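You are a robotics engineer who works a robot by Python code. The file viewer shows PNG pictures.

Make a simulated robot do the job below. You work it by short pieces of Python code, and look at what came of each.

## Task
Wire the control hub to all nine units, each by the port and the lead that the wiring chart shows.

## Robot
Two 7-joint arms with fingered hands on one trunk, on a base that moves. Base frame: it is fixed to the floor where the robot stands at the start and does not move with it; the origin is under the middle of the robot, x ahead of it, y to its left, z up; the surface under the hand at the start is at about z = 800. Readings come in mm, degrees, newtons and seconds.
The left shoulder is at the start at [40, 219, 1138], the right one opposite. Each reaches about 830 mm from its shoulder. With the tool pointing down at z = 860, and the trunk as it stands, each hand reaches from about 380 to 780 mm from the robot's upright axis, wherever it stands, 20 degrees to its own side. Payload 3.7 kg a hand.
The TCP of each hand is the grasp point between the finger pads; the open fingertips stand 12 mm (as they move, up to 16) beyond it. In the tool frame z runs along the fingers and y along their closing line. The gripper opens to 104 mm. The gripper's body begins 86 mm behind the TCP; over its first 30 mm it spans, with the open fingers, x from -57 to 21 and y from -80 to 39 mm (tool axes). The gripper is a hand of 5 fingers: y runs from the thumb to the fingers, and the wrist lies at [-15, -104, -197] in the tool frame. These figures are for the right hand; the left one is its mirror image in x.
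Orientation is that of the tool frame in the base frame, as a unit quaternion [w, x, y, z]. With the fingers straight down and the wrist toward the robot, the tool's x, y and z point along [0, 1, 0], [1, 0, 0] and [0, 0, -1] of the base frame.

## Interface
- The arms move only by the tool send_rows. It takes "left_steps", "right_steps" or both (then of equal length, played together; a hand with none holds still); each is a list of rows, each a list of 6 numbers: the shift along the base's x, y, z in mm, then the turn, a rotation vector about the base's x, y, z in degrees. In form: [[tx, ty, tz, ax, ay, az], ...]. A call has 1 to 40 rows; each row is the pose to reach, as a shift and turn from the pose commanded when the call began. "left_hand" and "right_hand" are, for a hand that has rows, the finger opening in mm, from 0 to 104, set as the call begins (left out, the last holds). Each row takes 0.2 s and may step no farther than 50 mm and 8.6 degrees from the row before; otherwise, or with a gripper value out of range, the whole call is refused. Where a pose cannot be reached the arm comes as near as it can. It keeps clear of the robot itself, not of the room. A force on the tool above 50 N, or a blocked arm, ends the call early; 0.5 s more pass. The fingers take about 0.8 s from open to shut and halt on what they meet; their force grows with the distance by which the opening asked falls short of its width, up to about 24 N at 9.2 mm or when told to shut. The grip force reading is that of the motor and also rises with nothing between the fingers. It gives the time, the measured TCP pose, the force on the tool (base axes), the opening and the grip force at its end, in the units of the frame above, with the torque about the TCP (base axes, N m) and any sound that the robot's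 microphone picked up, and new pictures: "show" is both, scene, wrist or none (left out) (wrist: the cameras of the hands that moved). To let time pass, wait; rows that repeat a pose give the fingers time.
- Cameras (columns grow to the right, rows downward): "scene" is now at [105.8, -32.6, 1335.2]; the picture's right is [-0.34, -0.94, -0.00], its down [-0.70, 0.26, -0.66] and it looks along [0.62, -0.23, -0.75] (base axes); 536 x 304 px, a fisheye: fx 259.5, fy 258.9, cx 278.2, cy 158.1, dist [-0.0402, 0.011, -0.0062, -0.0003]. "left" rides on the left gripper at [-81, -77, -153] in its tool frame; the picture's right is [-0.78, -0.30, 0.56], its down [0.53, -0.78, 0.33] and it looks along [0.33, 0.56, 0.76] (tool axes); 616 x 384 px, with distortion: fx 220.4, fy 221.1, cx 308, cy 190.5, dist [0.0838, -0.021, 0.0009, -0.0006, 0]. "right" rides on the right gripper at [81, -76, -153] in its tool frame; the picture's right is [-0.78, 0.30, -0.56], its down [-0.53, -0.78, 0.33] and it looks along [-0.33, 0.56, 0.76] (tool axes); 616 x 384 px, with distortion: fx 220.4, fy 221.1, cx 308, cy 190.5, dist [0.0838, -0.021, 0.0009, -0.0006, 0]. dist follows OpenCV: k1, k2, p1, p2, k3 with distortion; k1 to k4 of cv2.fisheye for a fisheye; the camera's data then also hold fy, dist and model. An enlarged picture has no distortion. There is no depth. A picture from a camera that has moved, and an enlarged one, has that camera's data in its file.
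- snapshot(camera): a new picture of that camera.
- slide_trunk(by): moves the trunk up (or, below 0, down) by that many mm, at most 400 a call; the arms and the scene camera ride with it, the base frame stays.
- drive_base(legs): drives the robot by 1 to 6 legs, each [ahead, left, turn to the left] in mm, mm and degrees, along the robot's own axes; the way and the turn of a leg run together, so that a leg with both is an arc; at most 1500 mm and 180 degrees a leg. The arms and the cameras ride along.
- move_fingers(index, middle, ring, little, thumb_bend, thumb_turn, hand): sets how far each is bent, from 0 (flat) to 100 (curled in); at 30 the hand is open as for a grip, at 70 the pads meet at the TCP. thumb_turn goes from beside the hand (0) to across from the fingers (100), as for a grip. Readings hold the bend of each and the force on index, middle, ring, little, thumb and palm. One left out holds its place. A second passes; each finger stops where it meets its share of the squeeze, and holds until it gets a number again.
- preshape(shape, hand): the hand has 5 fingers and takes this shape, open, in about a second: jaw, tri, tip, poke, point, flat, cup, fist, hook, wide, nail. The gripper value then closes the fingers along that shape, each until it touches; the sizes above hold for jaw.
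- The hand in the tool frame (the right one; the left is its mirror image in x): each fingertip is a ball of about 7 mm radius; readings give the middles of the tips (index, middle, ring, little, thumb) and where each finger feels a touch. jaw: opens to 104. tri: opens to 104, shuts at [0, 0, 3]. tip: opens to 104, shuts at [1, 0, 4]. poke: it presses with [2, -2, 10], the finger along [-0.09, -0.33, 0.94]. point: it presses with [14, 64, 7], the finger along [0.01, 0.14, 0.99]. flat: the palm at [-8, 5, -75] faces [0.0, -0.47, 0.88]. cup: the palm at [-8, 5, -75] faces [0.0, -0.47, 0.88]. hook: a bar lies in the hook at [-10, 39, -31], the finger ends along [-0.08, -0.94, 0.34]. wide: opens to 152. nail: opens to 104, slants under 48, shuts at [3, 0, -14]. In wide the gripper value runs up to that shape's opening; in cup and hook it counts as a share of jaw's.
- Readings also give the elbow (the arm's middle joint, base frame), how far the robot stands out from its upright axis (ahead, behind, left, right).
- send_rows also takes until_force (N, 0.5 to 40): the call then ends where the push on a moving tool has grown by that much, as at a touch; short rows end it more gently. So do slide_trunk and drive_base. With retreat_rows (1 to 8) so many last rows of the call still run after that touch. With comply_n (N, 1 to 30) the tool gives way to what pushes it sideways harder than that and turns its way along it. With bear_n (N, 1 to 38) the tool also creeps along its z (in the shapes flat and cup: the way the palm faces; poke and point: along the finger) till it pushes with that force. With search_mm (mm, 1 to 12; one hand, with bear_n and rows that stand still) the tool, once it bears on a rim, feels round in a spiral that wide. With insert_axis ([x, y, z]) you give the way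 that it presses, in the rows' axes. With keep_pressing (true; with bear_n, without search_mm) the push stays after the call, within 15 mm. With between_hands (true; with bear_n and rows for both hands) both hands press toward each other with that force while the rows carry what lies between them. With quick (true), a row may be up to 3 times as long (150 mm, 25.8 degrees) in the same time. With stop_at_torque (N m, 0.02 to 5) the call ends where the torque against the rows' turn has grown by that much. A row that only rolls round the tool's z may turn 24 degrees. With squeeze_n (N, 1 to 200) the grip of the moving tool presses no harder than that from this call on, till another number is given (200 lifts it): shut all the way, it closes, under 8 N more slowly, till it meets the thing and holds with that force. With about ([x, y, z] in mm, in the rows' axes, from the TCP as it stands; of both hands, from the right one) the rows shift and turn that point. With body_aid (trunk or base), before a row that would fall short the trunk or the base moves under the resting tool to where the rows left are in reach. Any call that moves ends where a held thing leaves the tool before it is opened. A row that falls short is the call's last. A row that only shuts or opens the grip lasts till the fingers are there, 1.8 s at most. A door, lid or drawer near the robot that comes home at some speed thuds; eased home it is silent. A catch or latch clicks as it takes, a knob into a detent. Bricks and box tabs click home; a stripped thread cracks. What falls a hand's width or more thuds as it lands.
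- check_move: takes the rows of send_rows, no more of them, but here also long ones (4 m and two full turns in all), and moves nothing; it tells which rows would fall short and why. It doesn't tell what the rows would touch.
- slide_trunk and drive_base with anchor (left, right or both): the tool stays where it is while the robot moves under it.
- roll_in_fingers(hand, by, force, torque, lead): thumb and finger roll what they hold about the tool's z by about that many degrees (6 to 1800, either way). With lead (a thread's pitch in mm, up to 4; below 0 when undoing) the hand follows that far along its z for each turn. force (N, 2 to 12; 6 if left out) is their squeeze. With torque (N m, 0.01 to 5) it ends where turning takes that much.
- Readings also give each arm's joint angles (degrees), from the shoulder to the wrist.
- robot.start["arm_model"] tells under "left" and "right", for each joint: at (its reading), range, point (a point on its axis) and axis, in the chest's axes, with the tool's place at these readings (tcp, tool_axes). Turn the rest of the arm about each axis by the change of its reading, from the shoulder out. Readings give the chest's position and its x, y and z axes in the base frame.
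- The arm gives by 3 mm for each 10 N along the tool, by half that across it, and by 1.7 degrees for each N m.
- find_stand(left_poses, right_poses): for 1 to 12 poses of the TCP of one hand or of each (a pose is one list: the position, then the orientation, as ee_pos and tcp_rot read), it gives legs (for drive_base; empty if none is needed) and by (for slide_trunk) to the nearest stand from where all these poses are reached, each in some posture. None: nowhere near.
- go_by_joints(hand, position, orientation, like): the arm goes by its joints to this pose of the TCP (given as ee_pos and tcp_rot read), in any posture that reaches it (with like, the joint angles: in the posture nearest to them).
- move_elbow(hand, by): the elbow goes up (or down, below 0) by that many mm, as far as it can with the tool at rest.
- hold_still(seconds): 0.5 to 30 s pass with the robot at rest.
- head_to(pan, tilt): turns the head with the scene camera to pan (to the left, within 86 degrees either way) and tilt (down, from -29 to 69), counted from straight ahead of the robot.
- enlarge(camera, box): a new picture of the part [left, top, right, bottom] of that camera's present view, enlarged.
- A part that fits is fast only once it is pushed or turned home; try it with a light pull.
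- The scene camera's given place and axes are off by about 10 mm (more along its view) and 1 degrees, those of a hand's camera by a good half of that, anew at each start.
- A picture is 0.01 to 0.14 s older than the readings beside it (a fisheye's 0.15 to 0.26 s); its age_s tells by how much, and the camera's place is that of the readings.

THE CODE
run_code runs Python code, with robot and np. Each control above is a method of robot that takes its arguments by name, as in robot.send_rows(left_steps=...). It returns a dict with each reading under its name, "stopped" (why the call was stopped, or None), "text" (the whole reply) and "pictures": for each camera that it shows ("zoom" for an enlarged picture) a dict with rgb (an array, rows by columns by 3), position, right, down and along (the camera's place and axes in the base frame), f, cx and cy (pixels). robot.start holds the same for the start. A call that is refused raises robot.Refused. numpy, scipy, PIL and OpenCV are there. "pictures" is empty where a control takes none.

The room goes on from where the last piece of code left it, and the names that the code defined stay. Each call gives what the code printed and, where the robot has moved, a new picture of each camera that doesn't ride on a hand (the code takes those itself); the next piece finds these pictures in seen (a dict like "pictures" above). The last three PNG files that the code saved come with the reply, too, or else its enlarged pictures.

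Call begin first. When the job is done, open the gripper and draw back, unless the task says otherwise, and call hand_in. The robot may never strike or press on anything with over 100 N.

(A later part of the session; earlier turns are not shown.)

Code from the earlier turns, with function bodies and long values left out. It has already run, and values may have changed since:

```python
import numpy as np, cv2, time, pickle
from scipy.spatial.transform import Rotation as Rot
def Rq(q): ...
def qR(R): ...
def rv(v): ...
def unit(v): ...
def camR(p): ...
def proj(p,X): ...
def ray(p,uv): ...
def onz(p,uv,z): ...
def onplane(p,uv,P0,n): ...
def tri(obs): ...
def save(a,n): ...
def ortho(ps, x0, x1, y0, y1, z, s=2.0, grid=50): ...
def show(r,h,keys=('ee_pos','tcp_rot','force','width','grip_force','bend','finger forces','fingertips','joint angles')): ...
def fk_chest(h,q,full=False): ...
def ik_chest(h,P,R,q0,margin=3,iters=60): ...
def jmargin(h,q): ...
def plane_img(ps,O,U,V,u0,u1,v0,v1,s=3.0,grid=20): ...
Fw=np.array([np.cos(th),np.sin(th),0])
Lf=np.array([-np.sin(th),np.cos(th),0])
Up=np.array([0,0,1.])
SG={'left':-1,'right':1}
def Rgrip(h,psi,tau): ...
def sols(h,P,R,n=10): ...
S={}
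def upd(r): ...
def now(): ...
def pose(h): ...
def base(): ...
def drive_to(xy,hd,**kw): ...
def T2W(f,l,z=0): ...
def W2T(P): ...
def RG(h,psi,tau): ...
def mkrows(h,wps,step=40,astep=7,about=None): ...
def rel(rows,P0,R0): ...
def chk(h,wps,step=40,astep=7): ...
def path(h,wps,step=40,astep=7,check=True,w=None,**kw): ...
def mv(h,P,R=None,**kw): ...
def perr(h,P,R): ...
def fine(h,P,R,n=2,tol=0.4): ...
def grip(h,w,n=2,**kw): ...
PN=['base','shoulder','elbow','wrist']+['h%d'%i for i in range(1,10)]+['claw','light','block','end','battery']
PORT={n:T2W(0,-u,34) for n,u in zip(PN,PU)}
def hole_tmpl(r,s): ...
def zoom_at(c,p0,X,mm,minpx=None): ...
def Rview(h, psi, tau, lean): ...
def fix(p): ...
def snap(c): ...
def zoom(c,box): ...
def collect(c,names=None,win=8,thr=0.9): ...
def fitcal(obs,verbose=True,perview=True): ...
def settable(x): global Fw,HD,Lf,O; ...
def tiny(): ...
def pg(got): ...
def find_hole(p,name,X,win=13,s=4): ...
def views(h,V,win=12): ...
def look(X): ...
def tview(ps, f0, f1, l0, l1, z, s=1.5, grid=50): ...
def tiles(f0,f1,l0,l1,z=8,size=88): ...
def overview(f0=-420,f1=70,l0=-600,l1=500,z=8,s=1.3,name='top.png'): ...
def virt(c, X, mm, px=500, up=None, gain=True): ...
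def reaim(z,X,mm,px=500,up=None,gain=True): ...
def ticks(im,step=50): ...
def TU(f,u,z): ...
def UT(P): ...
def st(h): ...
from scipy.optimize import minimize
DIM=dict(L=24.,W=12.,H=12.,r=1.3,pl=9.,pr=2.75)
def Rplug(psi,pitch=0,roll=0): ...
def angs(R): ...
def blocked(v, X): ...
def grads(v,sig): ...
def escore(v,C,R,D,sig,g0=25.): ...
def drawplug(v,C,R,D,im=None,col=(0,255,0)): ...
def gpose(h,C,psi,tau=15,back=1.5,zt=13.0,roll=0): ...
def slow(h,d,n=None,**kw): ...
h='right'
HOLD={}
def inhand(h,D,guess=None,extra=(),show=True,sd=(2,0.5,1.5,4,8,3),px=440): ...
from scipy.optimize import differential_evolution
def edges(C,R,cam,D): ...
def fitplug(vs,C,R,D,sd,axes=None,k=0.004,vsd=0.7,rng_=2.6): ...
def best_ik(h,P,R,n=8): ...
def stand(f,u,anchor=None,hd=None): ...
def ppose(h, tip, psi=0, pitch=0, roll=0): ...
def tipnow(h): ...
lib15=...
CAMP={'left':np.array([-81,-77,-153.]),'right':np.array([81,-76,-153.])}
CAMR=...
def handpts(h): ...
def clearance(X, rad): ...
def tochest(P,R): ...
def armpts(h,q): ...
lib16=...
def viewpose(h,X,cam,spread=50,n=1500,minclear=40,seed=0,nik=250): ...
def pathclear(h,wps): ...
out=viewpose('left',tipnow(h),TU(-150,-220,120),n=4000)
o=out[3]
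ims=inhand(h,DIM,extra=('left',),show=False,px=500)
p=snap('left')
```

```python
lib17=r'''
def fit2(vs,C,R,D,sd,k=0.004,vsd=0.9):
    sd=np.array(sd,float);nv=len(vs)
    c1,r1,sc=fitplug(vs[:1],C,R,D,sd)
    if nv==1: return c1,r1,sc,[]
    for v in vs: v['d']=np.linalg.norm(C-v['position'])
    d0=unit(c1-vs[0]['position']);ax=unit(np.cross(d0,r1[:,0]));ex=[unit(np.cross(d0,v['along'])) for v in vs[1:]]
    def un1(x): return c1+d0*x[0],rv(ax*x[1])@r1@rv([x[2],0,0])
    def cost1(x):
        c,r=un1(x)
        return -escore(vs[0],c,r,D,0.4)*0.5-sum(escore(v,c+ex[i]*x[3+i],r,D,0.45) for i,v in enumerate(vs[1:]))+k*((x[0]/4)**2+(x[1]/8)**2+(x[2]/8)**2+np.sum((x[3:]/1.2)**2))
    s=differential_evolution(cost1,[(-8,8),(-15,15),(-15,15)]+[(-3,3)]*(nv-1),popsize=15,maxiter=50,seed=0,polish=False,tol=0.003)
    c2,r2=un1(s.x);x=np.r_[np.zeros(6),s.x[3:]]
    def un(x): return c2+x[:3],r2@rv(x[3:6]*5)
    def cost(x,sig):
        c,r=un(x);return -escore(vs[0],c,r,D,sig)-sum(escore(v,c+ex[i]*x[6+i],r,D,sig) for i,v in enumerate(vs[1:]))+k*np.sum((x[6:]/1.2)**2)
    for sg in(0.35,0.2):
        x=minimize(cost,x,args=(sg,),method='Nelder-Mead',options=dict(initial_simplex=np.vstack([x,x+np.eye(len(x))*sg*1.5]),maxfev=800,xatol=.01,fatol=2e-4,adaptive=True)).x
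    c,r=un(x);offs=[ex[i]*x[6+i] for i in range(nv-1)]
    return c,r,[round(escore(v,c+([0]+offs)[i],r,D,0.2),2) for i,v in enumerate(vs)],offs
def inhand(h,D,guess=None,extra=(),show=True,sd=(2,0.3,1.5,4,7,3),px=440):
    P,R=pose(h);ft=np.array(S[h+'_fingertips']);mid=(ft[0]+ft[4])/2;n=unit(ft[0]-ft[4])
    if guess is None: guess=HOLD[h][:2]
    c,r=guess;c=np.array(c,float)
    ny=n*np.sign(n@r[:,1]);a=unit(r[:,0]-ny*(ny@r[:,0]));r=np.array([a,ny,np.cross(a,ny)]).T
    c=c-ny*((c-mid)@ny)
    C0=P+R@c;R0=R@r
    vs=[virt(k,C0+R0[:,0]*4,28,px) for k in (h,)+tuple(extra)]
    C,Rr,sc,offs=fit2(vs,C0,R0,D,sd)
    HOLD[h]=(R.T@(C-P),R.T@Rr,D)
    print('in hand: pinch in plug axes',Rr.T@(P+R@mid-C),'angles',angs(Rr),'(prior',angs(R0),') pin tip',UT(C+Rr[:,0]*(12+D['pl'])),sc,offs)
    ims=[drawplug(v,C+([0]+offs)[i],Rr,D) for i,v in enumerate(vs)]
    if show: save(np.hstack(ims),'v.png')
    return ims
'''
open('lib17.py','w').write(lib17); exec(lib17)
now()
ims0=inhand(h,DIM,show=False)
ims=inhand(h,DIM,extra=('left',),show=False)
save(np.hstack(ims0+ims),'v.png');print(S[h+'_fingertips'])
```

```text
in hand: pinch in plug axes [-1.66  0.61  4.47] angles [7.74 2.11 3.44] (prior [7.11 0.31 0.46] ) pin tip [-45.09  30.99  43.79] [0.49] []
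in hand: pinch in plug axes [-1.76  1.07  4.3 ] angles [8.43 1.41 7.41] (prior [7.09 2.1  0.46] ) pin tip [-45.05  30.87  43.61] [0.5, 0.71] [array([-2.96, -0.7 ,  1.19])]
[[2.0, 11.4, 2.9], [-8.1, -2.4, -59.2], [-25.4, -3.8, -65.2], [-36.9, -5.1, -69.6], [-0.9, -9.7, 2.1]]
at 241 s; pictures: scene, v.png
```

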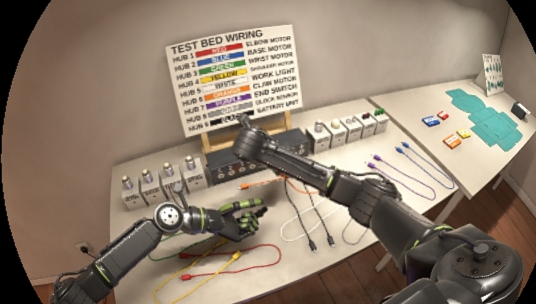

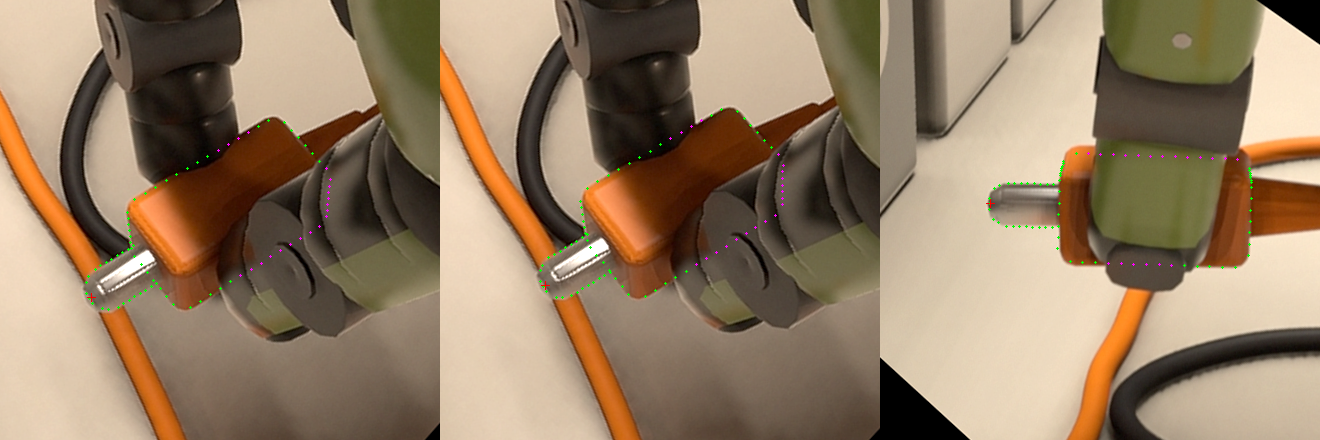

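```python
got,ims=collect('left',names=['h2','h3','h4','h5','h6','h7','h8'],win=20,thr=0.7);pg(got)
P,R=ppose(h,PORT['h6'])
C_=np.array(S['chest axes']).T
for q3 in (-90,-70,-50,-30,-10,10,30):
    q,ok=ik_chest(h,*tochest(P,R),[50,22,q3,77,11,-100,126],margin=0)
    print(ok,np.round(q),UT(C_@fk_chest(h,q,True)[2][3]+S['chest position']))
print(UT(S['right_elbow']))
v=virt('left',PORT['h5'],60,600);im=v['rgb'].copy()
for n in PN[4:13]: cv2.drawMarker(im,tuple(np.round(proj(v,PORT[n])).astype(int)),(0,255,0),cv2.MARKER_CROSS,7,1)
save(im,'v.png')
```

```text
[('h4', [-5.6, -0.3]), ('h5', [-6.4, -0.5]), ('h6', [-7.3, -0.6]), ('h7', [-8.2, -0.7]), ('h8', [-9.2, -0.9])]
True [  63.   15.  -67.   51.   25. -102.  134.] [-316.61   62.06  267.7 ]
True [  60.   13.  -59.   51.   17. -103.  130.] [-321.87   54.86  254.4 ]
True [  57.   12.  -51.   51.   10. -104.  127.] [-326.77   46.51  242.95]
True [  55.   10.  -45.   51.    3. -104.  124.] [-331.2    37.45  233.38]
True [  53.    8.  -38.   51.   -4. -104.  121.] [-335.2    27.47  225.37]
True [  51.    5.  -32.   51.  -11. -104.  118.] [-338.89   17.1   218.73]
True [  50.    3.  -26.   51.  -17. -103.  115.] [-342.35    5.43  213.21]
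[-362.95  102.88  215.36]
at 241 s; pictures: v.png
```

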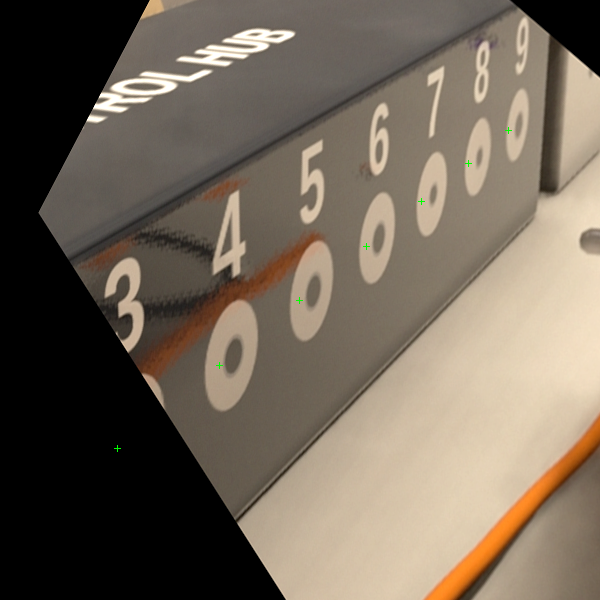

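```python
P,R=ppose(h,PORT['h6']-Fw*20)
mv(h,P,R,step=10,astep=3)
P,R=ppose(h,PORT['h6']-Fw*6)
mv(h,P,R,step=5,astep=3);now();print(perr(h,P,R));st(h)
ims=inhand(h,DIM,extra=('left',),show=False)
print(UT(PORT['h6']))
save(np.hstack(ims),'v.png')
```

```text
(array([-2.27,  0.46,  1.67]), array([-0.07,  0.11, -0.1 ]))
right fuz [-27.36  32.74  40.06] F [-0.8, 0.0, -0.4] w 8.6 gf 24.2 ff [22.2, 0.1, 0.1, 0.0, 22.2, 0.0] q [  56   13  -51   55    9 -106  127]
in hand: pinch in plug axes [-0.07  0.44  3.58] angles [-18.64  -6.35  -0.97] (prior [-13.75  -0.09   0.79] ) pin tip [-5.43 40.31 31.95] [0.44, 0.53] [array([-2.27, -1.04,  1.28])]
[ 0.   34.02 35.  ]
at 244 s; pictures: scene, v.png
```

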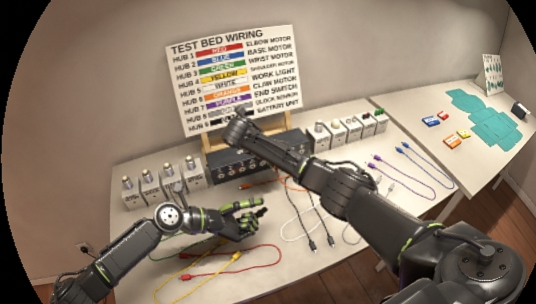

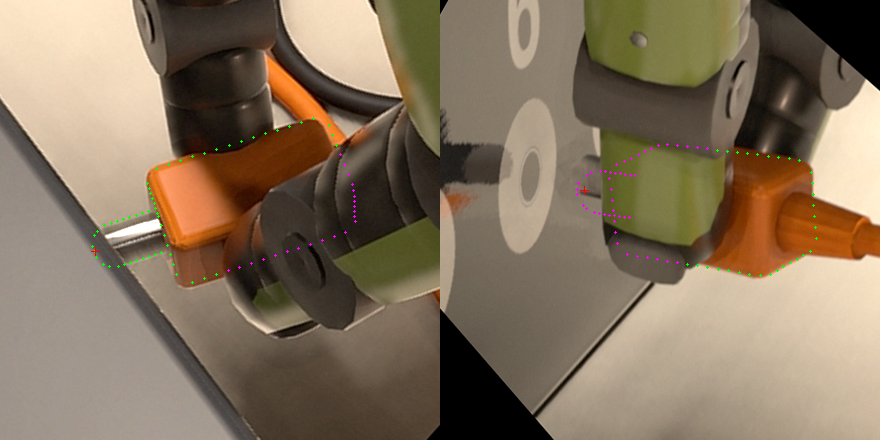

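```python
print(S[h+'_fingertips'][0],S[h+'_fingertips'][4])
P,R=pose(h)
mv(h,P-Fw*20,RG(h,0,15),step=5,astep=2);now()
ims=[]
for sq in (24,14,8):
    r=grip(h,0,n=4,squeeze_n=sq);now();print(sq,S[h+'_fingertips'][0],S[h+'_fingertips'][4],S[h+'_finger forces'],S[h+'_width'])
    ims+=inhand(h,DIM,show=False,sd=(2,0.4,1.5,4,7,6))
save(np.hstack(ims),'v.png')
```

```text
[1.3, 11.0, 2.7] [3.0, -10.8, 2.8]
24 [1.3, 11.0, 2.7] [-0.1, -9.3, 1.6] [23.5, 0.0, 0.0, 0.1, 23.5, 0.0] 8.7
in hand: pinch in plug axes [-2.06  0.04  6.33] angles [ 1.75 -2.02  3.42] (prior [ 4.45 -3.19  1.69] ) pin tip [-25.4   34.    31.21] [0.57] []
14 [2.4, 11.2, 3.6] [1.4, -10.7, 2.5] [13.5, 0.0, 0.1, 0.0, 13.6, 0.1] 8.9
in hand: pinch in plug axes [-2.55  0.47  5.87] angles [0.6  2.03 5.48] (prior [ 3.06 -1.98  1.71] ) pin tip [-22.95  34.21  32.76] [0.57] []
8 [0.6, 11.6, 4.1] [1.5, -10.9, 2.9] [6.7, 0.1, 0.1, 0.0, 6.6, 0.0] 9.0
in hand: pinch in plug axes [-2.69 -0.1   4.13] angles [-9.96 -3.57  7.1 ] (prior [-1.78  1.89  3.27] ) pin tip [-24.25  38.09  31.61] [0.62] []
at 252 s; pictures: scene, v.png
```

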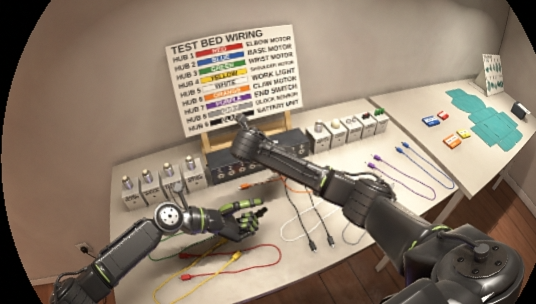

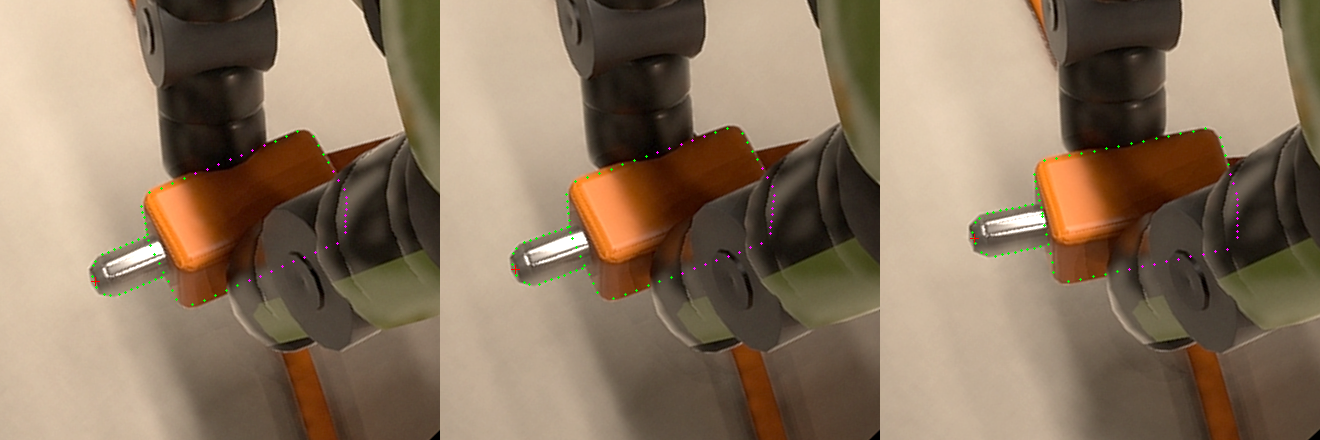

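```python
r=grip(h,0,n=3,squeeze_n=18)
p0=snap(h);P,R=pose(h);X=P+R@HOLD[h][0];uv=proj(p0,X);ims=[]
pl=snap('left');uvl=proj(pl,X);ims2=[]
for i in range(6):
    now()
    z=zoom(h,[uv[0]-32,uv[1]-32,uv[0]+32,uv[1]+32]);ims.append(reaim(z,X,25,260)['rgb'])
    z=zoom('left',[uvl[0]-32,uvl[1]-32,uvl[0]+32,uvl[1]+32]);ims2.append(reaim(z,X,25,260)['rgb'])
    print(S['time'],S[h+'_fingertips'][0],S[h+'_fingertips'][4])
save(np.vstack([np.hstack(ims),np.hstack(ims2)]),'v.png')
```

```text
253.2 [0.6, 11.6, 4.1] [0.4, -10.0, 3.5]
253.7 [0.6, 11.6, 4.1] [0.4, -10.0, 3.5]
254.2 [0.6, 11.6, 4.1] [0.4, -10.0, 3.5]
254.8 [0.6, 11.6, 4.1] [0.4, -10.0, 3.5]
255.3 [0.6, 11.6, 4.1] [0.4, -10.0, 3.5]
255.8 [0.6, 11.6, 4.1] [0.4, -10.0, 3.5]
at 256 s; pictures: scene, v.png
```

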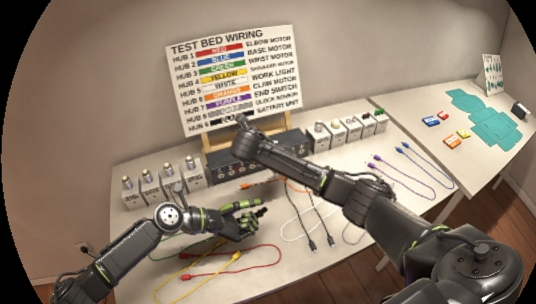

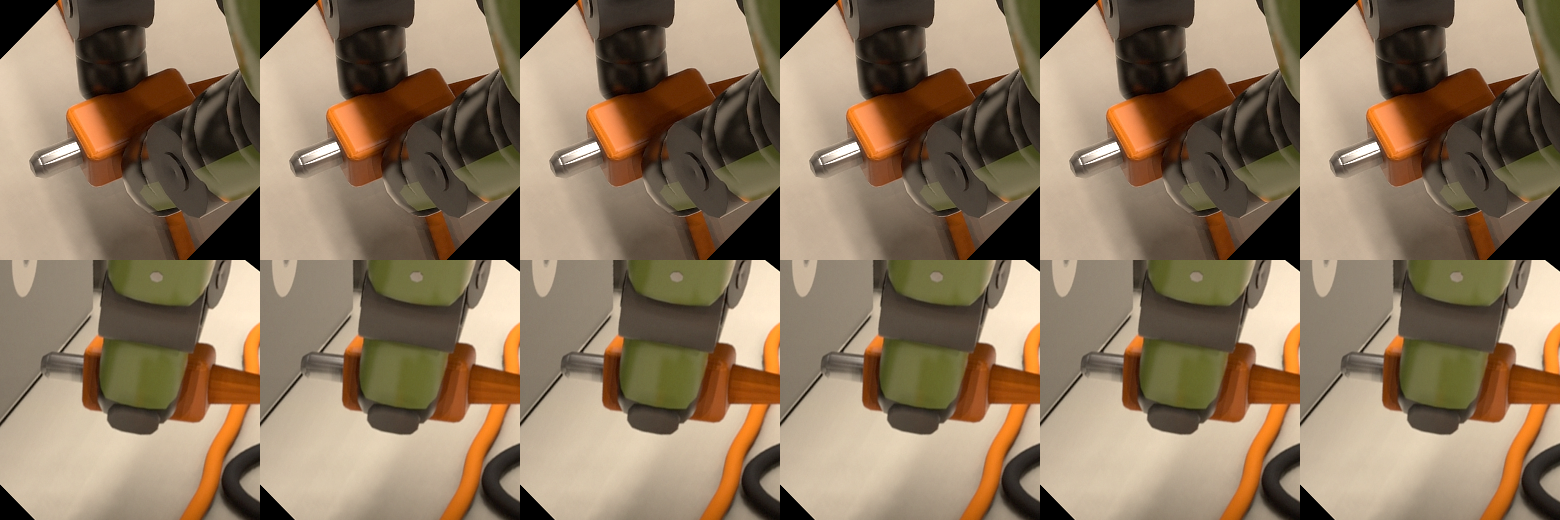

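```python
ims=inhand(h,DIM,extra=('left',),show=False,sd=(2,0.4,1.5,4,7,6))
P,R=ppose(h,PORT['h6']-Fw*4)
mv(h,P,R,step=3,astep=1.5);print(fine(h,P,R,tol=0.7));st(h)
ims=inhand(h,DIM,extra=('left',),show=False,sd=(2,0.4,1.5,4,7,6))
save(np.hstack(ims),'v.png')
```

```text
in hand: pinch in plug axes [-2.04 -0.53  2.85] angles [3.18 4.56 5.36] (prior [ 0.71 -3.41  1.02] ) pin tip [-24.74  33.02  35.78] [0.55, 0.55] [array([-2.8 , -0.92,  1.17])]
(array([-0.63,  0.14,  0.76]), array([0.08, 0.32, 0.48]))
right fuz [-27.54  34.06  40.66] F [-0.1, -0.1, -0.1] w 8.9 gf 17.8 ff [16.3, 0.0, 0.0, 0.0, 16.3, 0.0] q [  55   14  -51   57   10 -104  122]
in hand: pinch in plug axes [-1.42  3.    3.09] angles [-0.46 -1.6   3.45] (prior [-3.08  0.26  1.44] ) pin tip [-4.09 37.94 33.13] [0.45, 0.47] [array([-2.38, -1.09,  1.36])]
at 259 s; pictures: scene, v.png
```

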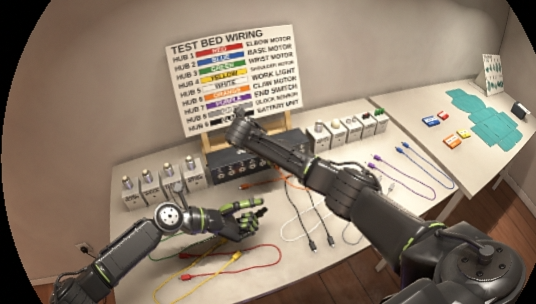

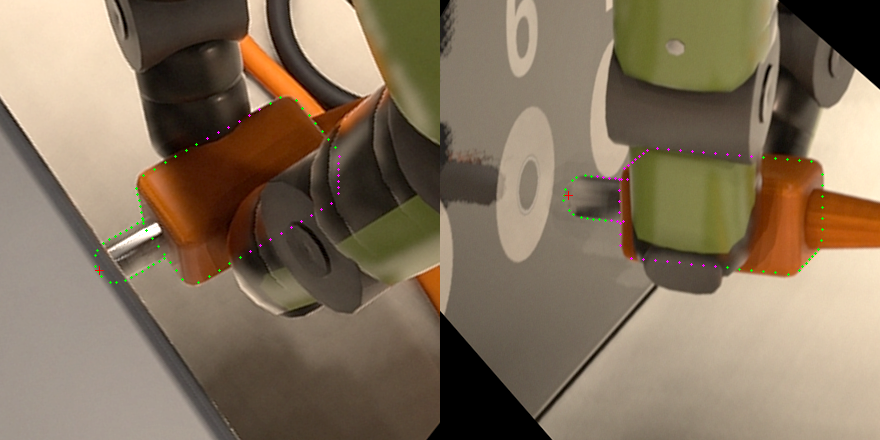

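```python
P0,R0=pose(h)
r=upd(robot.send_rows(right_steps=[[0]*6]*5,right_hand=0,squeeze_n=24,bear_n=12,search_mm=5,insert_axis=Fw.tolist()))
print(r['text'])
st(h);print(UT(pose(h)[0])-UT(P0))
v1=virt('left',PORT['h6']-Fw*12,28,500);v2=virt(h,PORT['h6']-Fw*12,28,500)
save(np.hstack([v2['rgb'],v1['rgb']]),'v.png')
```

```text
time: 270.5
left_ee_pos: [633.7, -50.3, 901.0]
left_tcp_rot: [0.075, -0.019, -0.631, 0.772]
left_force: [-0.2, -0.5, 0.5]
left_mean force: [0.0, 0.08, 0.04]
left_torque: [0.04, -0.01, 0.01]
left_width: 21.3
left_grip_force: 0.0
left_shape: tip
left_bend: [63.0, 93.0, 95.0, 96.0, 62.0, 100.0]
left_finger forces: [0.0, 0.0, 0.0, 0.0, 0.1, 0.0]
left_fingertips: [[-0.3, 15.8, 3.5], [9.4, -3.7, -47.2], [25.1, -7.5, -55.2], [37.6, -7.2, -61.9], [0.1, -17.7, 2.6]]
left_joint angles: [48.7, 19.7, -73.7, 81.7, 108.2, -40.1, 117.6]
left_elbow: [505.7, 416.6, 1007.6]
right_ee_pos: [805.8, -176.7, 842.7]
right_tcp_rot: [0.006, 0.994, -0.08, 0.074]
right_force: [-5.1, 0.8, 0.0]
right_mean force: [-5.23, 1.85, 0.31]
right_torque: [0.01, 0.04, 0.02]
right_width: 7.7
right_grip_force: 24.3
right_shape: tip
right_bend: [67.0, 100.0, 100.0, 100.0, 68.0, 100.0]
right_finger forces: [22.7, 0.0, 0.0, 0.1, 22.7, 0.0]
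right_fingertips: [[0.5, 10.5, 3.8], [-8.5, -1.9, -59.4], [-25.4, -3.8, -65.2], [-36.9, -5.1, -69.6], [0.4, -10.0, 3.5]]
right_touch: [[1.2, 6.8, 2.7], -, -, -, [-0.2, -6.1, 3.0]]
right_joint angles: [58.7, 10.5, -50.1, 47.6, 9.2, -101.4, 118.6]
right_elbow: [496.4, -153.5, 1047.6]
right joints allow a turn about the tool's z of: [20.0, -180.0]
the right tool went since the first touch: [5.6, 1.7, 1.4]
trunk travel left (down, up): [-440.0, 32.0]
robot x, y, heading: [202.8, 135.7, -5.3]
stands out: [640.0, 314.0, 381.0, 341.0]
chest position: [210.4, 134.0, 1202.8]
chest axes: [[0.9957, -0.0924, -0.0023], [0.0924, 0.9957, 0.0002], [0.0023, -0.0004, 1.0]]
head pan, tilt: [-25.6, 44.2]
heard: snap
stopped in row 5 (right hand): it sank and bears again, or is held from two sides; the commanded pose is now the measured one
right fuz [-13.59  32.81  42.36] F [-5.1, 0.8, 0.0] w 7.7 gf 24.3 ff [22.7, 0.0, 0.0, 0.1, 22.7, 0.0] q [  59   10  -50   48    9 -101  119]
[13.94 -1.26  1.7 ]
at 270 s; pictures: scene, v.png
```

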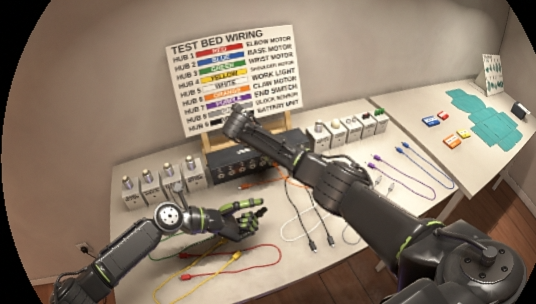

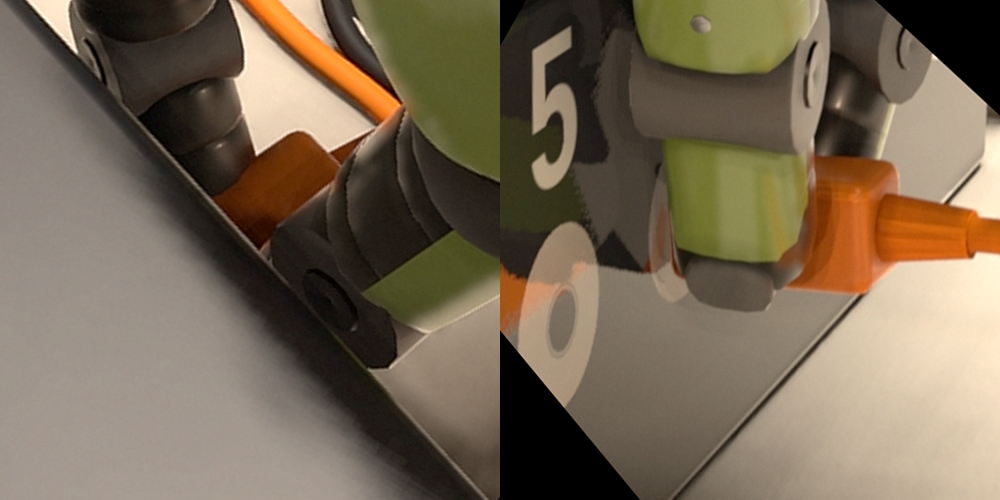

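```python
def fF(h): return np.round([np.dot(S[h+'_force'],Fw),-np.dot(S[h+'_force'],Lf),S[h+'_force'][2]],1)
def heard(r): return [l for l in r['text'].split('\n') if l.startswith('heard')]
for i in range(5):
    r=upd(robot.send_rows(right_steps=[[float(v) for v in np.r_[-Fw*0.7,0,0,0]]]*3))
    mf=np.array(r['right_mean force']);print(UT(pose(h)[0]),mf@Fw,heard(r))
    if mf@Fw>2.0: break
r=upd(robot.send_rows(right_steps=[[0]*6]*6,bear_n=8,insert_axis=Fw.tolist()));print(r['stopped'],UT(pose(h)[0]),fF(h),heard(r))
```

```text
[-13.58  32.91  42.36] -5.218507000146257 []
[-13.99  32.84  42.46] -3.09297790427176 []
[-14.08  32.95  42.36] -1.9990227794319917 []
[-15.03  33.55  43.86] -1.394264702170789 []
[-15.24  33.47  43.86] 0.6566535950857 []
None [-13.04  34.36  42.86] [-8.1 -1.1  1.7] []
at 276 s; pictures: scene
```

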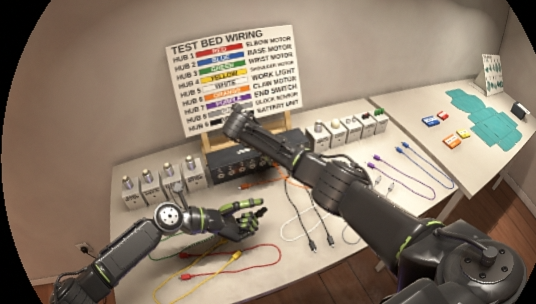

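```python
lib18=r'''
def fF(h,key='_force'): return np.round([np.dot(S[h+key],Fw),-np.dot(S[h+key],Lf),S[h+key][2]],1)
def heard(r): return [l for l in r['text'].split('\n') if l.startswith('heard')]
def nudge(h,d,n=4):
    r=upd(robot.send_rows(**{h+'_steps':[[float(v) for v in np.r_[d,0,0,0]]]*n}));return r,fF(h,'_mean force')
def pulltest(h,lim=2.0):
    f0=UT(pose(h)[0])[0];log=[];F=fF(h)
    for i in range(10):
        r,F=nudge(h,-Fw*(1.2 if F[0]<-3 else 0.7));log.append((round(UT(pose(h)[0])[0],1),float(F[0]))+tuple(heard(r)))
        if F[0]>lim or UT(pose(h)[0])[0]<f0-5: break
    print('pull',[tuple(float(a) if not isinstance(a,str) else a for a in l) for l in log]);return F[0]>lim
def unload(h):
    r,F=nudge(h,np.zeros(3))
    for i in range(3):
        if np.abs(F).max()<1.2: break
        r,F=nudge(h,(Fw*F[0]-Lf*F[1]+Up*F[2])*0.25)
    return F
'''
open('lib18.py','w').write(lib18); exec(lib18)
ok=pulltest(h);print(ok)
r=upd(robot.send_rows(right_steps=[[0]*6]*6,bear_n=6,insert_axis=Fw.tolist()));print(r['stopped'],UT(pose(h)[0]),fF(h),heard(r))
print(unload(h))
r=grip(h,20,n=4);st(h)
P,R=pose(h)
r=slow(h,-R[:,2]*35,n=7);st(h)
P,R=pose(h);mv(h,P-Fw*40+Up*10,R,step=15);now()
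X=PORT['h6']-Fw*12
v1=virt('left',X,28,500);v2=virt(h,X,28,500)
save(np.hstack([drawplug(v,X,Rplug(0),DIM) for v in (v2,v1)]),'v.png')
```

```text
pull [(-13.4, -5.4), (-13.1, -4.2), (-13.4, -2.6), (-13.6, -1.9), (-15.1, -0.5), (-15.0, 2.2)]
True
None [-13.68  32.92  43.46] [-7.7 -0.7  0.7] []
[-0.8  0.6 -0. ]
right fuz [-13.21  33.67  41.16] F [0.1, -0.2, -0.2] w 20.1 gf 0.1 ff [0.1, 0.0, 0.1, 0.0, 0.0, 0.0] q [  58   11  -50   48    9 -102  119]
right fuz [-19.01  32.93  76.96] F [0.1, 0.2, 0.7] w 20.1 gf 0.1 ff [0.0, 0.0, 0.0, 0.0, 0.0, 0.1] q [  59   13  -48   56    9 -108  117]
at 291 s; pictures: scene, v.png
```

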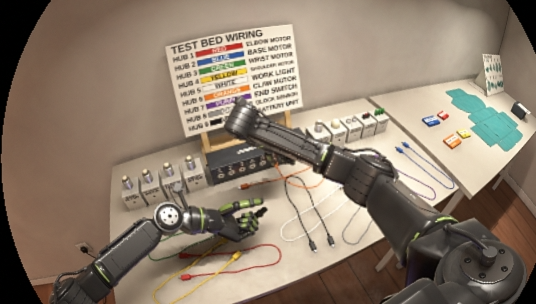

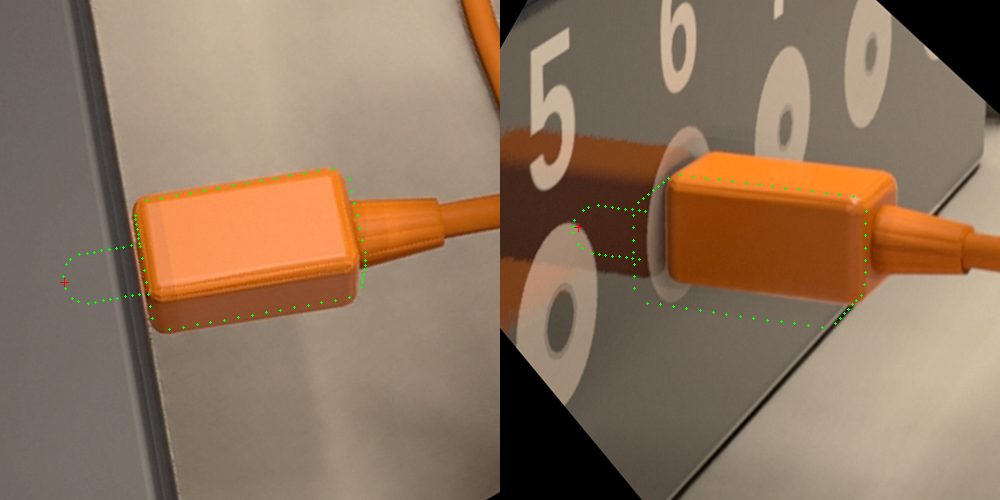

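```python
P,R=pose('left')
wps=[(P+Up*70+Lf*80,R),(TU(-230,-600,250),RG('left',-60,15))];print(chk('left',wps),pathclear('left',wps));path('left',wps)
wps=[(TU(-130,60,150),RG(h,20,15)),(TU(-300,330,260),RG(h,60,15))];print(chk(h,wps),pathclear(h,wps));path(h,wps);now()
look(TU(-150,0,0))
Z=overview(-400,60,-330,280,6,1.8)
```

```text
every row is in reach (54, 88)
every row is in reach (53, 424)
at 301 s; pictures: scene, top.png
```

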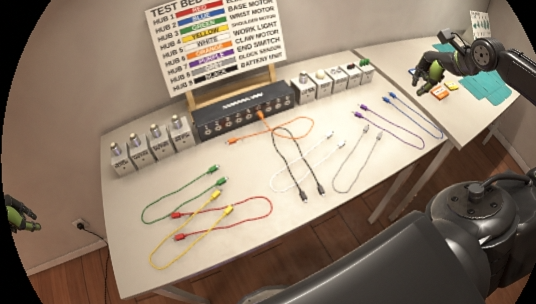

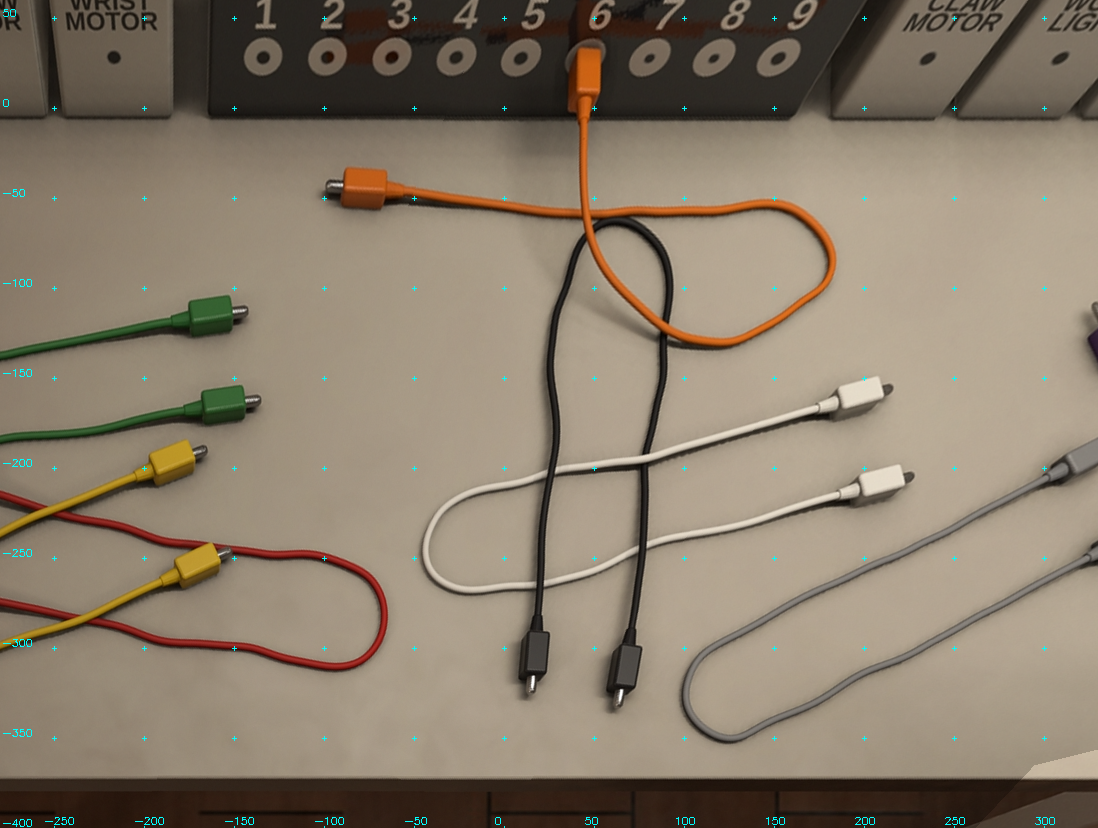

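```python
R=RG(h,90,0)
wps=[(TU(-130,160,120),R),(TU(-90,140,25),R)];print(chk(h,wps+[(TU(-85,320,12),R)]),pathclear(h,wps))
path(h,wps,w=2);st(h)
r=slow(h,[0,0,-17],n=12,until_force=1.5);print(r['stopped']);st(h)
slow(h,[0,0,0.5],n=1)
P,_=pose(h);z0=UT(P)[2]
r=mv(h,TU(-84,240,z0),R,step=8);st(h)
look(TU(-80,120,0))
Z=overview(-250,40,-380,130,6,1.8)
```

```text
every row is in reach (8, 573)
right fuz [-87.55 139.07  24.56] F [1.2, 0.0, -0.4] w 0.0 gf 23.8 ff [0.0, 0.0, 0.0, 0.0, 0.0, 0.0] q [ 44  58 -57  87  48 -48  34]
stopped in row 12 (right hand): the force on the tool changed by as much as was asked; the commanded pose now lies on the row's line, as far along as the tool got
right fuz [-89.35 139.14  10.46] F [-0.2, 0.4, 0.7] w 0.0 gf 23.5 ff [0.1, 0.0, 0.0, 0.0, 0.0, 0.1] q [ 42  57 -57  86  46 -47  34]
right fuz [-84.45 240.04  12.86] F [0.5, 0.7, 0.2] w 0.0 gf 23.9 ff [0.1, 0.0, 0.1, 0.1, 0.0, 0.1] q [ 43  61 -55  72  66 -39  10]
at 312 s; pictures: scene, top.png
```

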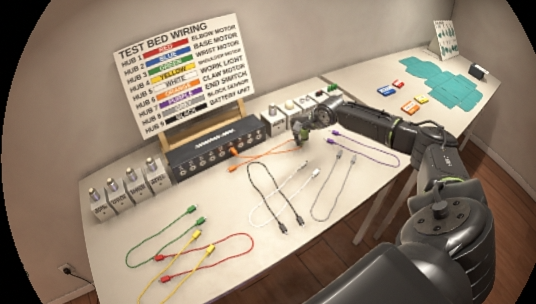

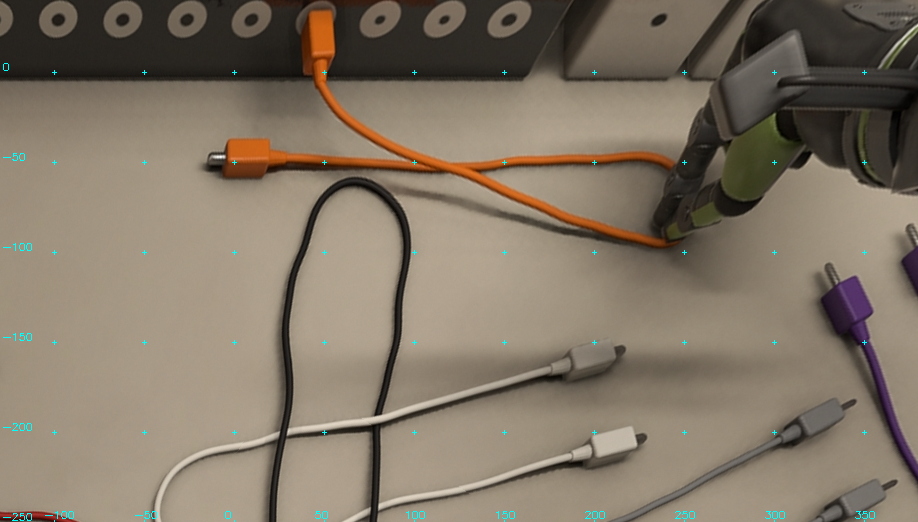

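```python
r=path(h,[(TU(-88,290,z0-1),R),(TU(-78,325,z0-1),R)],step=8);st(h)
mv(h,TU(-80,315,60),R,step=15)
mv(h,TU(-200,400,200),RG(h,70,10));now()
Z=overview(-250,40,-400,30,6,2)
```

```text
right fuz [-77.35 325.46   9.96] F [0.0, 0.1, -0.8] w 0.0 gf 24.3 ff [0.0, 0.1, 0.0, 0.0, 0.1, 0.1] q [ 46  57 -50  50  84 -41 -20]
at 318 s; pictures: scene, top.png
```

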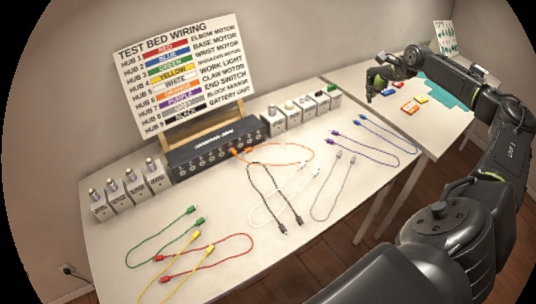

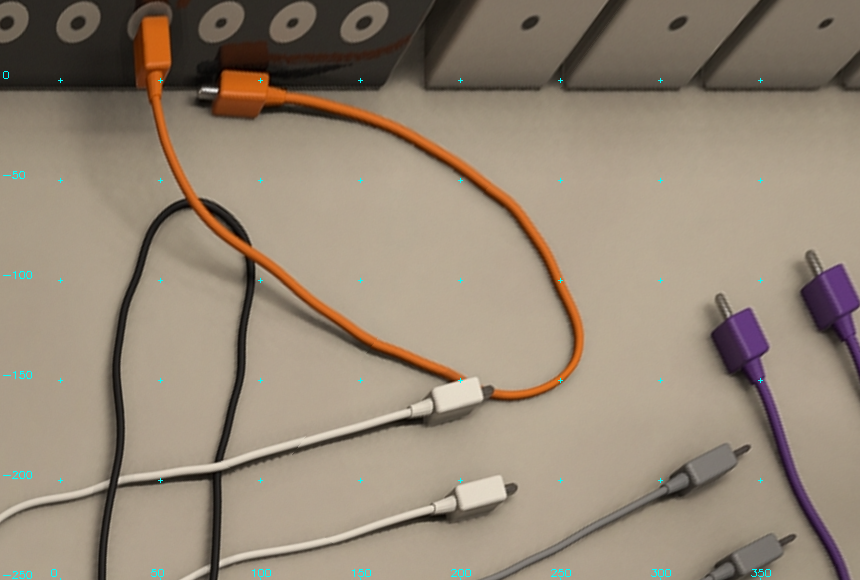

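```python
R=RG(h,0,20)
wps=[(TU(-80,200,130),RG(h,20,20)),(TU(-30,181,60),R),(TU(-13.5,181,22),R)];print(chk(h,wps+[(TU(-130,150,12),R)]),pathclear(h,wps))
path(h,wps[:2],w=3);mv(h,*wps[2],step=8);print(fine(h,*wps[2],tol=1));st(h)
r=slow(h,[0,0,-14],n=12,until_force=1.5);print(r['stopped']);st(h)
v=virt('scene',TU(-20,150,6),70,600);save(v['rgb'],'v.png')
```

```text
every row is in reach (0, 572)
(array([-0.96, -1.31, -1.46]), array([-0.31, -0.27,  0.09]))
right fuz [-12.67 179.61  23.46] F [-0.1, -0.5, -0.1] w 2.7 gf 0.0 ff [0.1, 0.1, 0.0, 0.0, 0.0, 0.0] q [ 52  33 -55  61  16 -83 121]
stopped in row 12 (right hand): the force on the tool changed by as much as was asked; the commanded pose now lies on the row's line, as far along as the tool got
right fuz [-13.88 179.52  10.06] F [-0.2, -0.1, 0.5] w 2.9 gf 0.0 ff [0.0, 0.0, 0.0, 0.0, 0.1, 0.0] q [ 51  32 -55  59  16 -81 122]
at 327 s; pictures: scene, v.png
```

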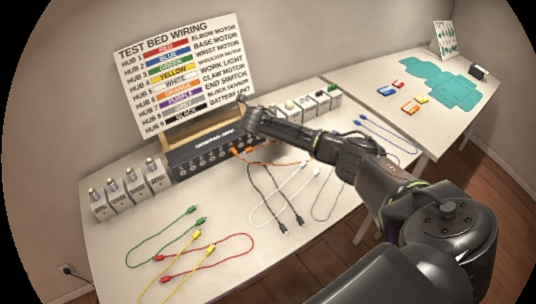

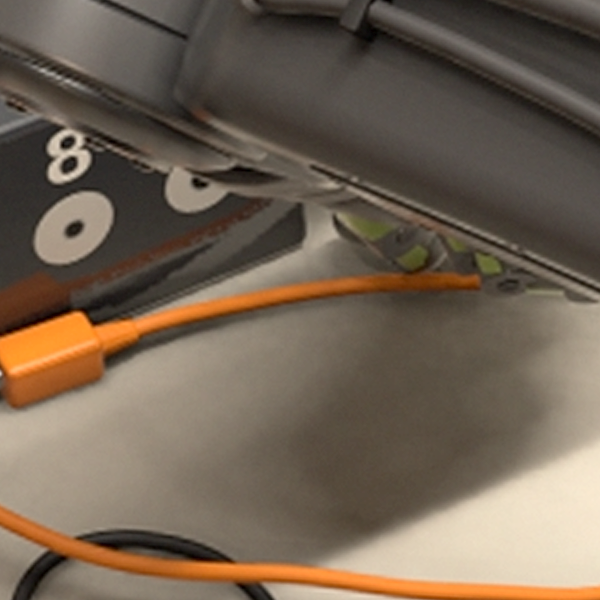

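```python
r=mv(h,TU(-85,160,10.2),R,step=5);st(h)
v=virt('scene',TU(-50,120,6),80,500);v2=virt(h,TU(-50,120,6),80,500);save(np.hstack([v['rgb'],v2['rgb']]),'v.png')
```

```text
right fuz [-84.88 159.21  10.56] F [-0.1, 0.0, 1.8] w 3.8 gf 0.1 ff [0.4, 0.0, 0.0, 0.0, 0.1, 0.0] q [ 42  41 -53  83  15 -92 129]
at 330 s; pictures: scene, v.png
```

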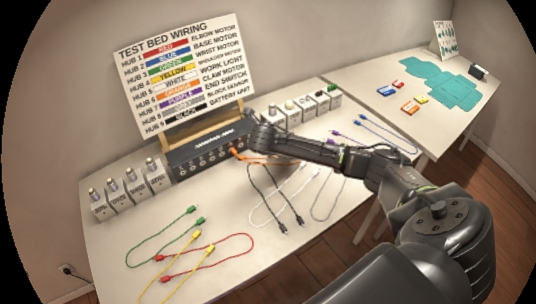

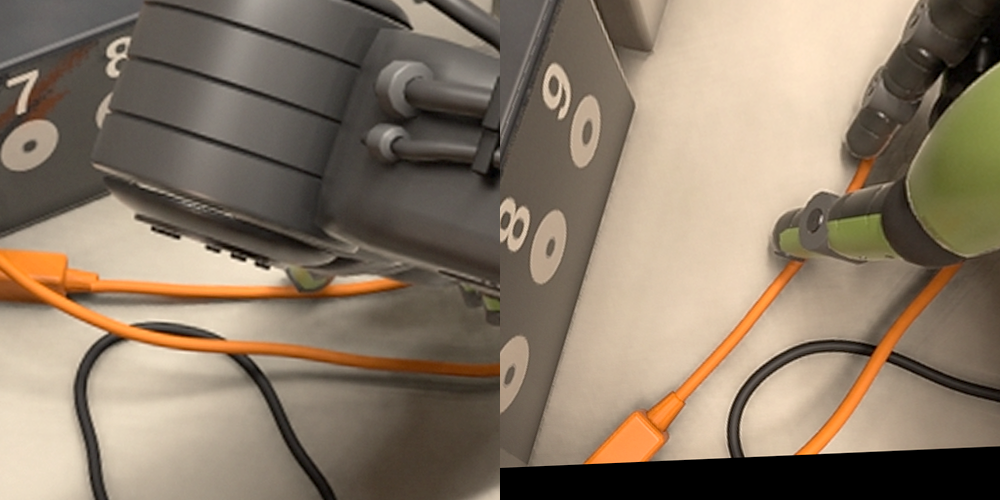

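```python
now();P,R_=pose(h);print(S[h+'_fingertips'],S[h+'_bend'],S[h+'_width'])
p0=snap(h);im=p0['rgb'].copy()
for t in (0,4):
    cv2.drawMarker(im,tuple(np.round(proj(p0,P+R_@np.array(S[h+'_fingertips'][t]))).astype(int)),(0,255,0),cv2.MARKER_CROSS,7,1)
save(im,'right.png')
save(tview(p0,-160,20,-260,0,5,2.5,20),'top.png')
```

```text
[[2.7, 7.0, 4.1], [-9.4, -2.2, -48.2], [-24.9, -7.6, -55.2], [-35.9, -8.4, -62.1], [3.2, -9.2, 3.7]] [70.0, 93.0, 95.0, 97.0, 69.0, 100.0] 3.6
at 331 s; pictures: scene, right.png, top.png
```

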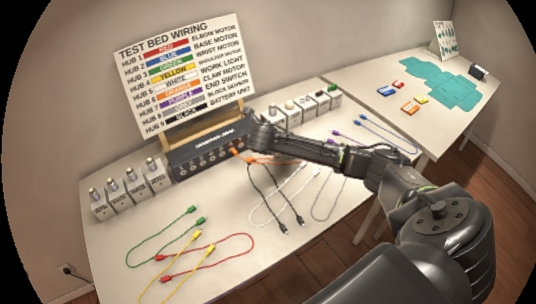

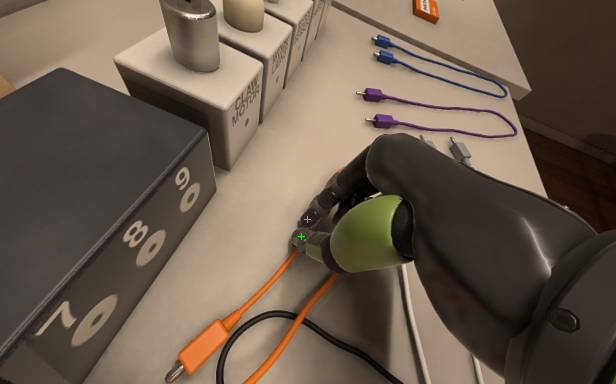

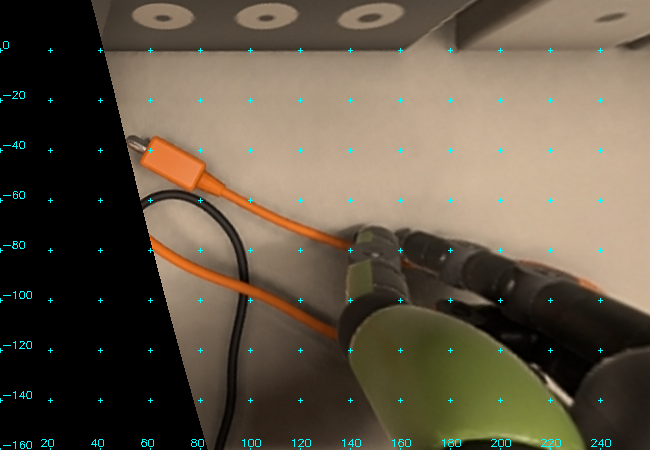

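```python
slow(h,Fw*5+Up*6,n=2)
mv(h,TU(-80,165,70),R,step=15)
mv(h,TU(-200,400,200),RG(h,70,10));now()
Z=overview(-250,40,-400,30,6,2)
```

```text
at 338 s; pictures: scene, top.png
```

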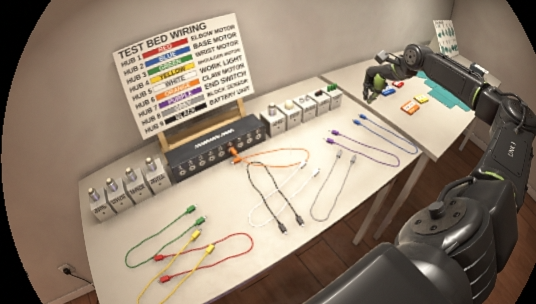

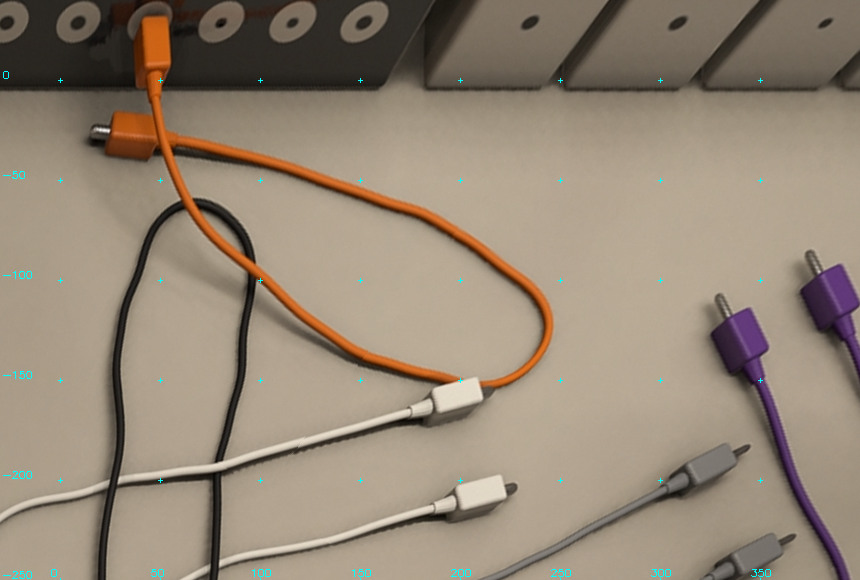

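```python
R=RG(h,90,0)
path(h,[(TU(-130,230,120),R),(TU(-118,212,22),R)],w=3);st(h)
r=slow(h,[0,0,-16],n=12,until_force=1.2);print(r['stopped']);st(h)
ims=[]
for T in ((-125,260),(-140,290),(-165,300)):
    r=mv(h,TU(*T,10.0),R,step=4);now();st(h)
    ims.append(tview(tiles(-250,20,-360,0,6),-250,20,-360,0,6,1.4))
save(np.hstack(ims),'top.png')
```

```text
right fuz [-118.46  211.71   20.86] F [-0.1, -0.7, -0.3] w 2.9 gf 0.0 ff [0.0, 0.0, 0.0, 0.0, 0.1, 0.0] q [ 36  66 -51  86  57 -42  23]
stopped in row 10 (right hand): the force on the tool changed by as much as was asked; the commanded pose now lies on the row's line, as far along as the tool got
right fuz [-117.71  210.13   12.46] F [-0.1, 0.4, -0.2] w 6.0 gf 0.1 ff [0.0, 0.0, 0.0, 0.1, 0.1, 0.0] q [ 36  65 -52  85  56 -41  23]
right fuz [-124.7   261.14   12.76] F [1.6, 0.6, 3.2] w 4.0 gf 0.0 ff [0.0, 0.0, 0.0, 0.0, 2.2, 0.0] q [ 35  68 -51  78  68 -37  10]
right fuz [-137.97  284.74   10.86] F [4.5, 7.1, 4.9] w 6.6 gf 0.1 ff [0.0, 0.0, 0.0, 0.0, 0.1, 0.0] q [ 33  70 -50  76  76 -34   3]
right fuz [-160.95  296.42   11.46] F [10.6, 11.5, 7.2] w 7.6 gf 0.1 ff [0.1, 0.0, 0.0, 0.1, 0.0, 0.0] q [ 28  75 -50  79  79 -30   2]
at 352 s; pictures: scene, top.png
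```

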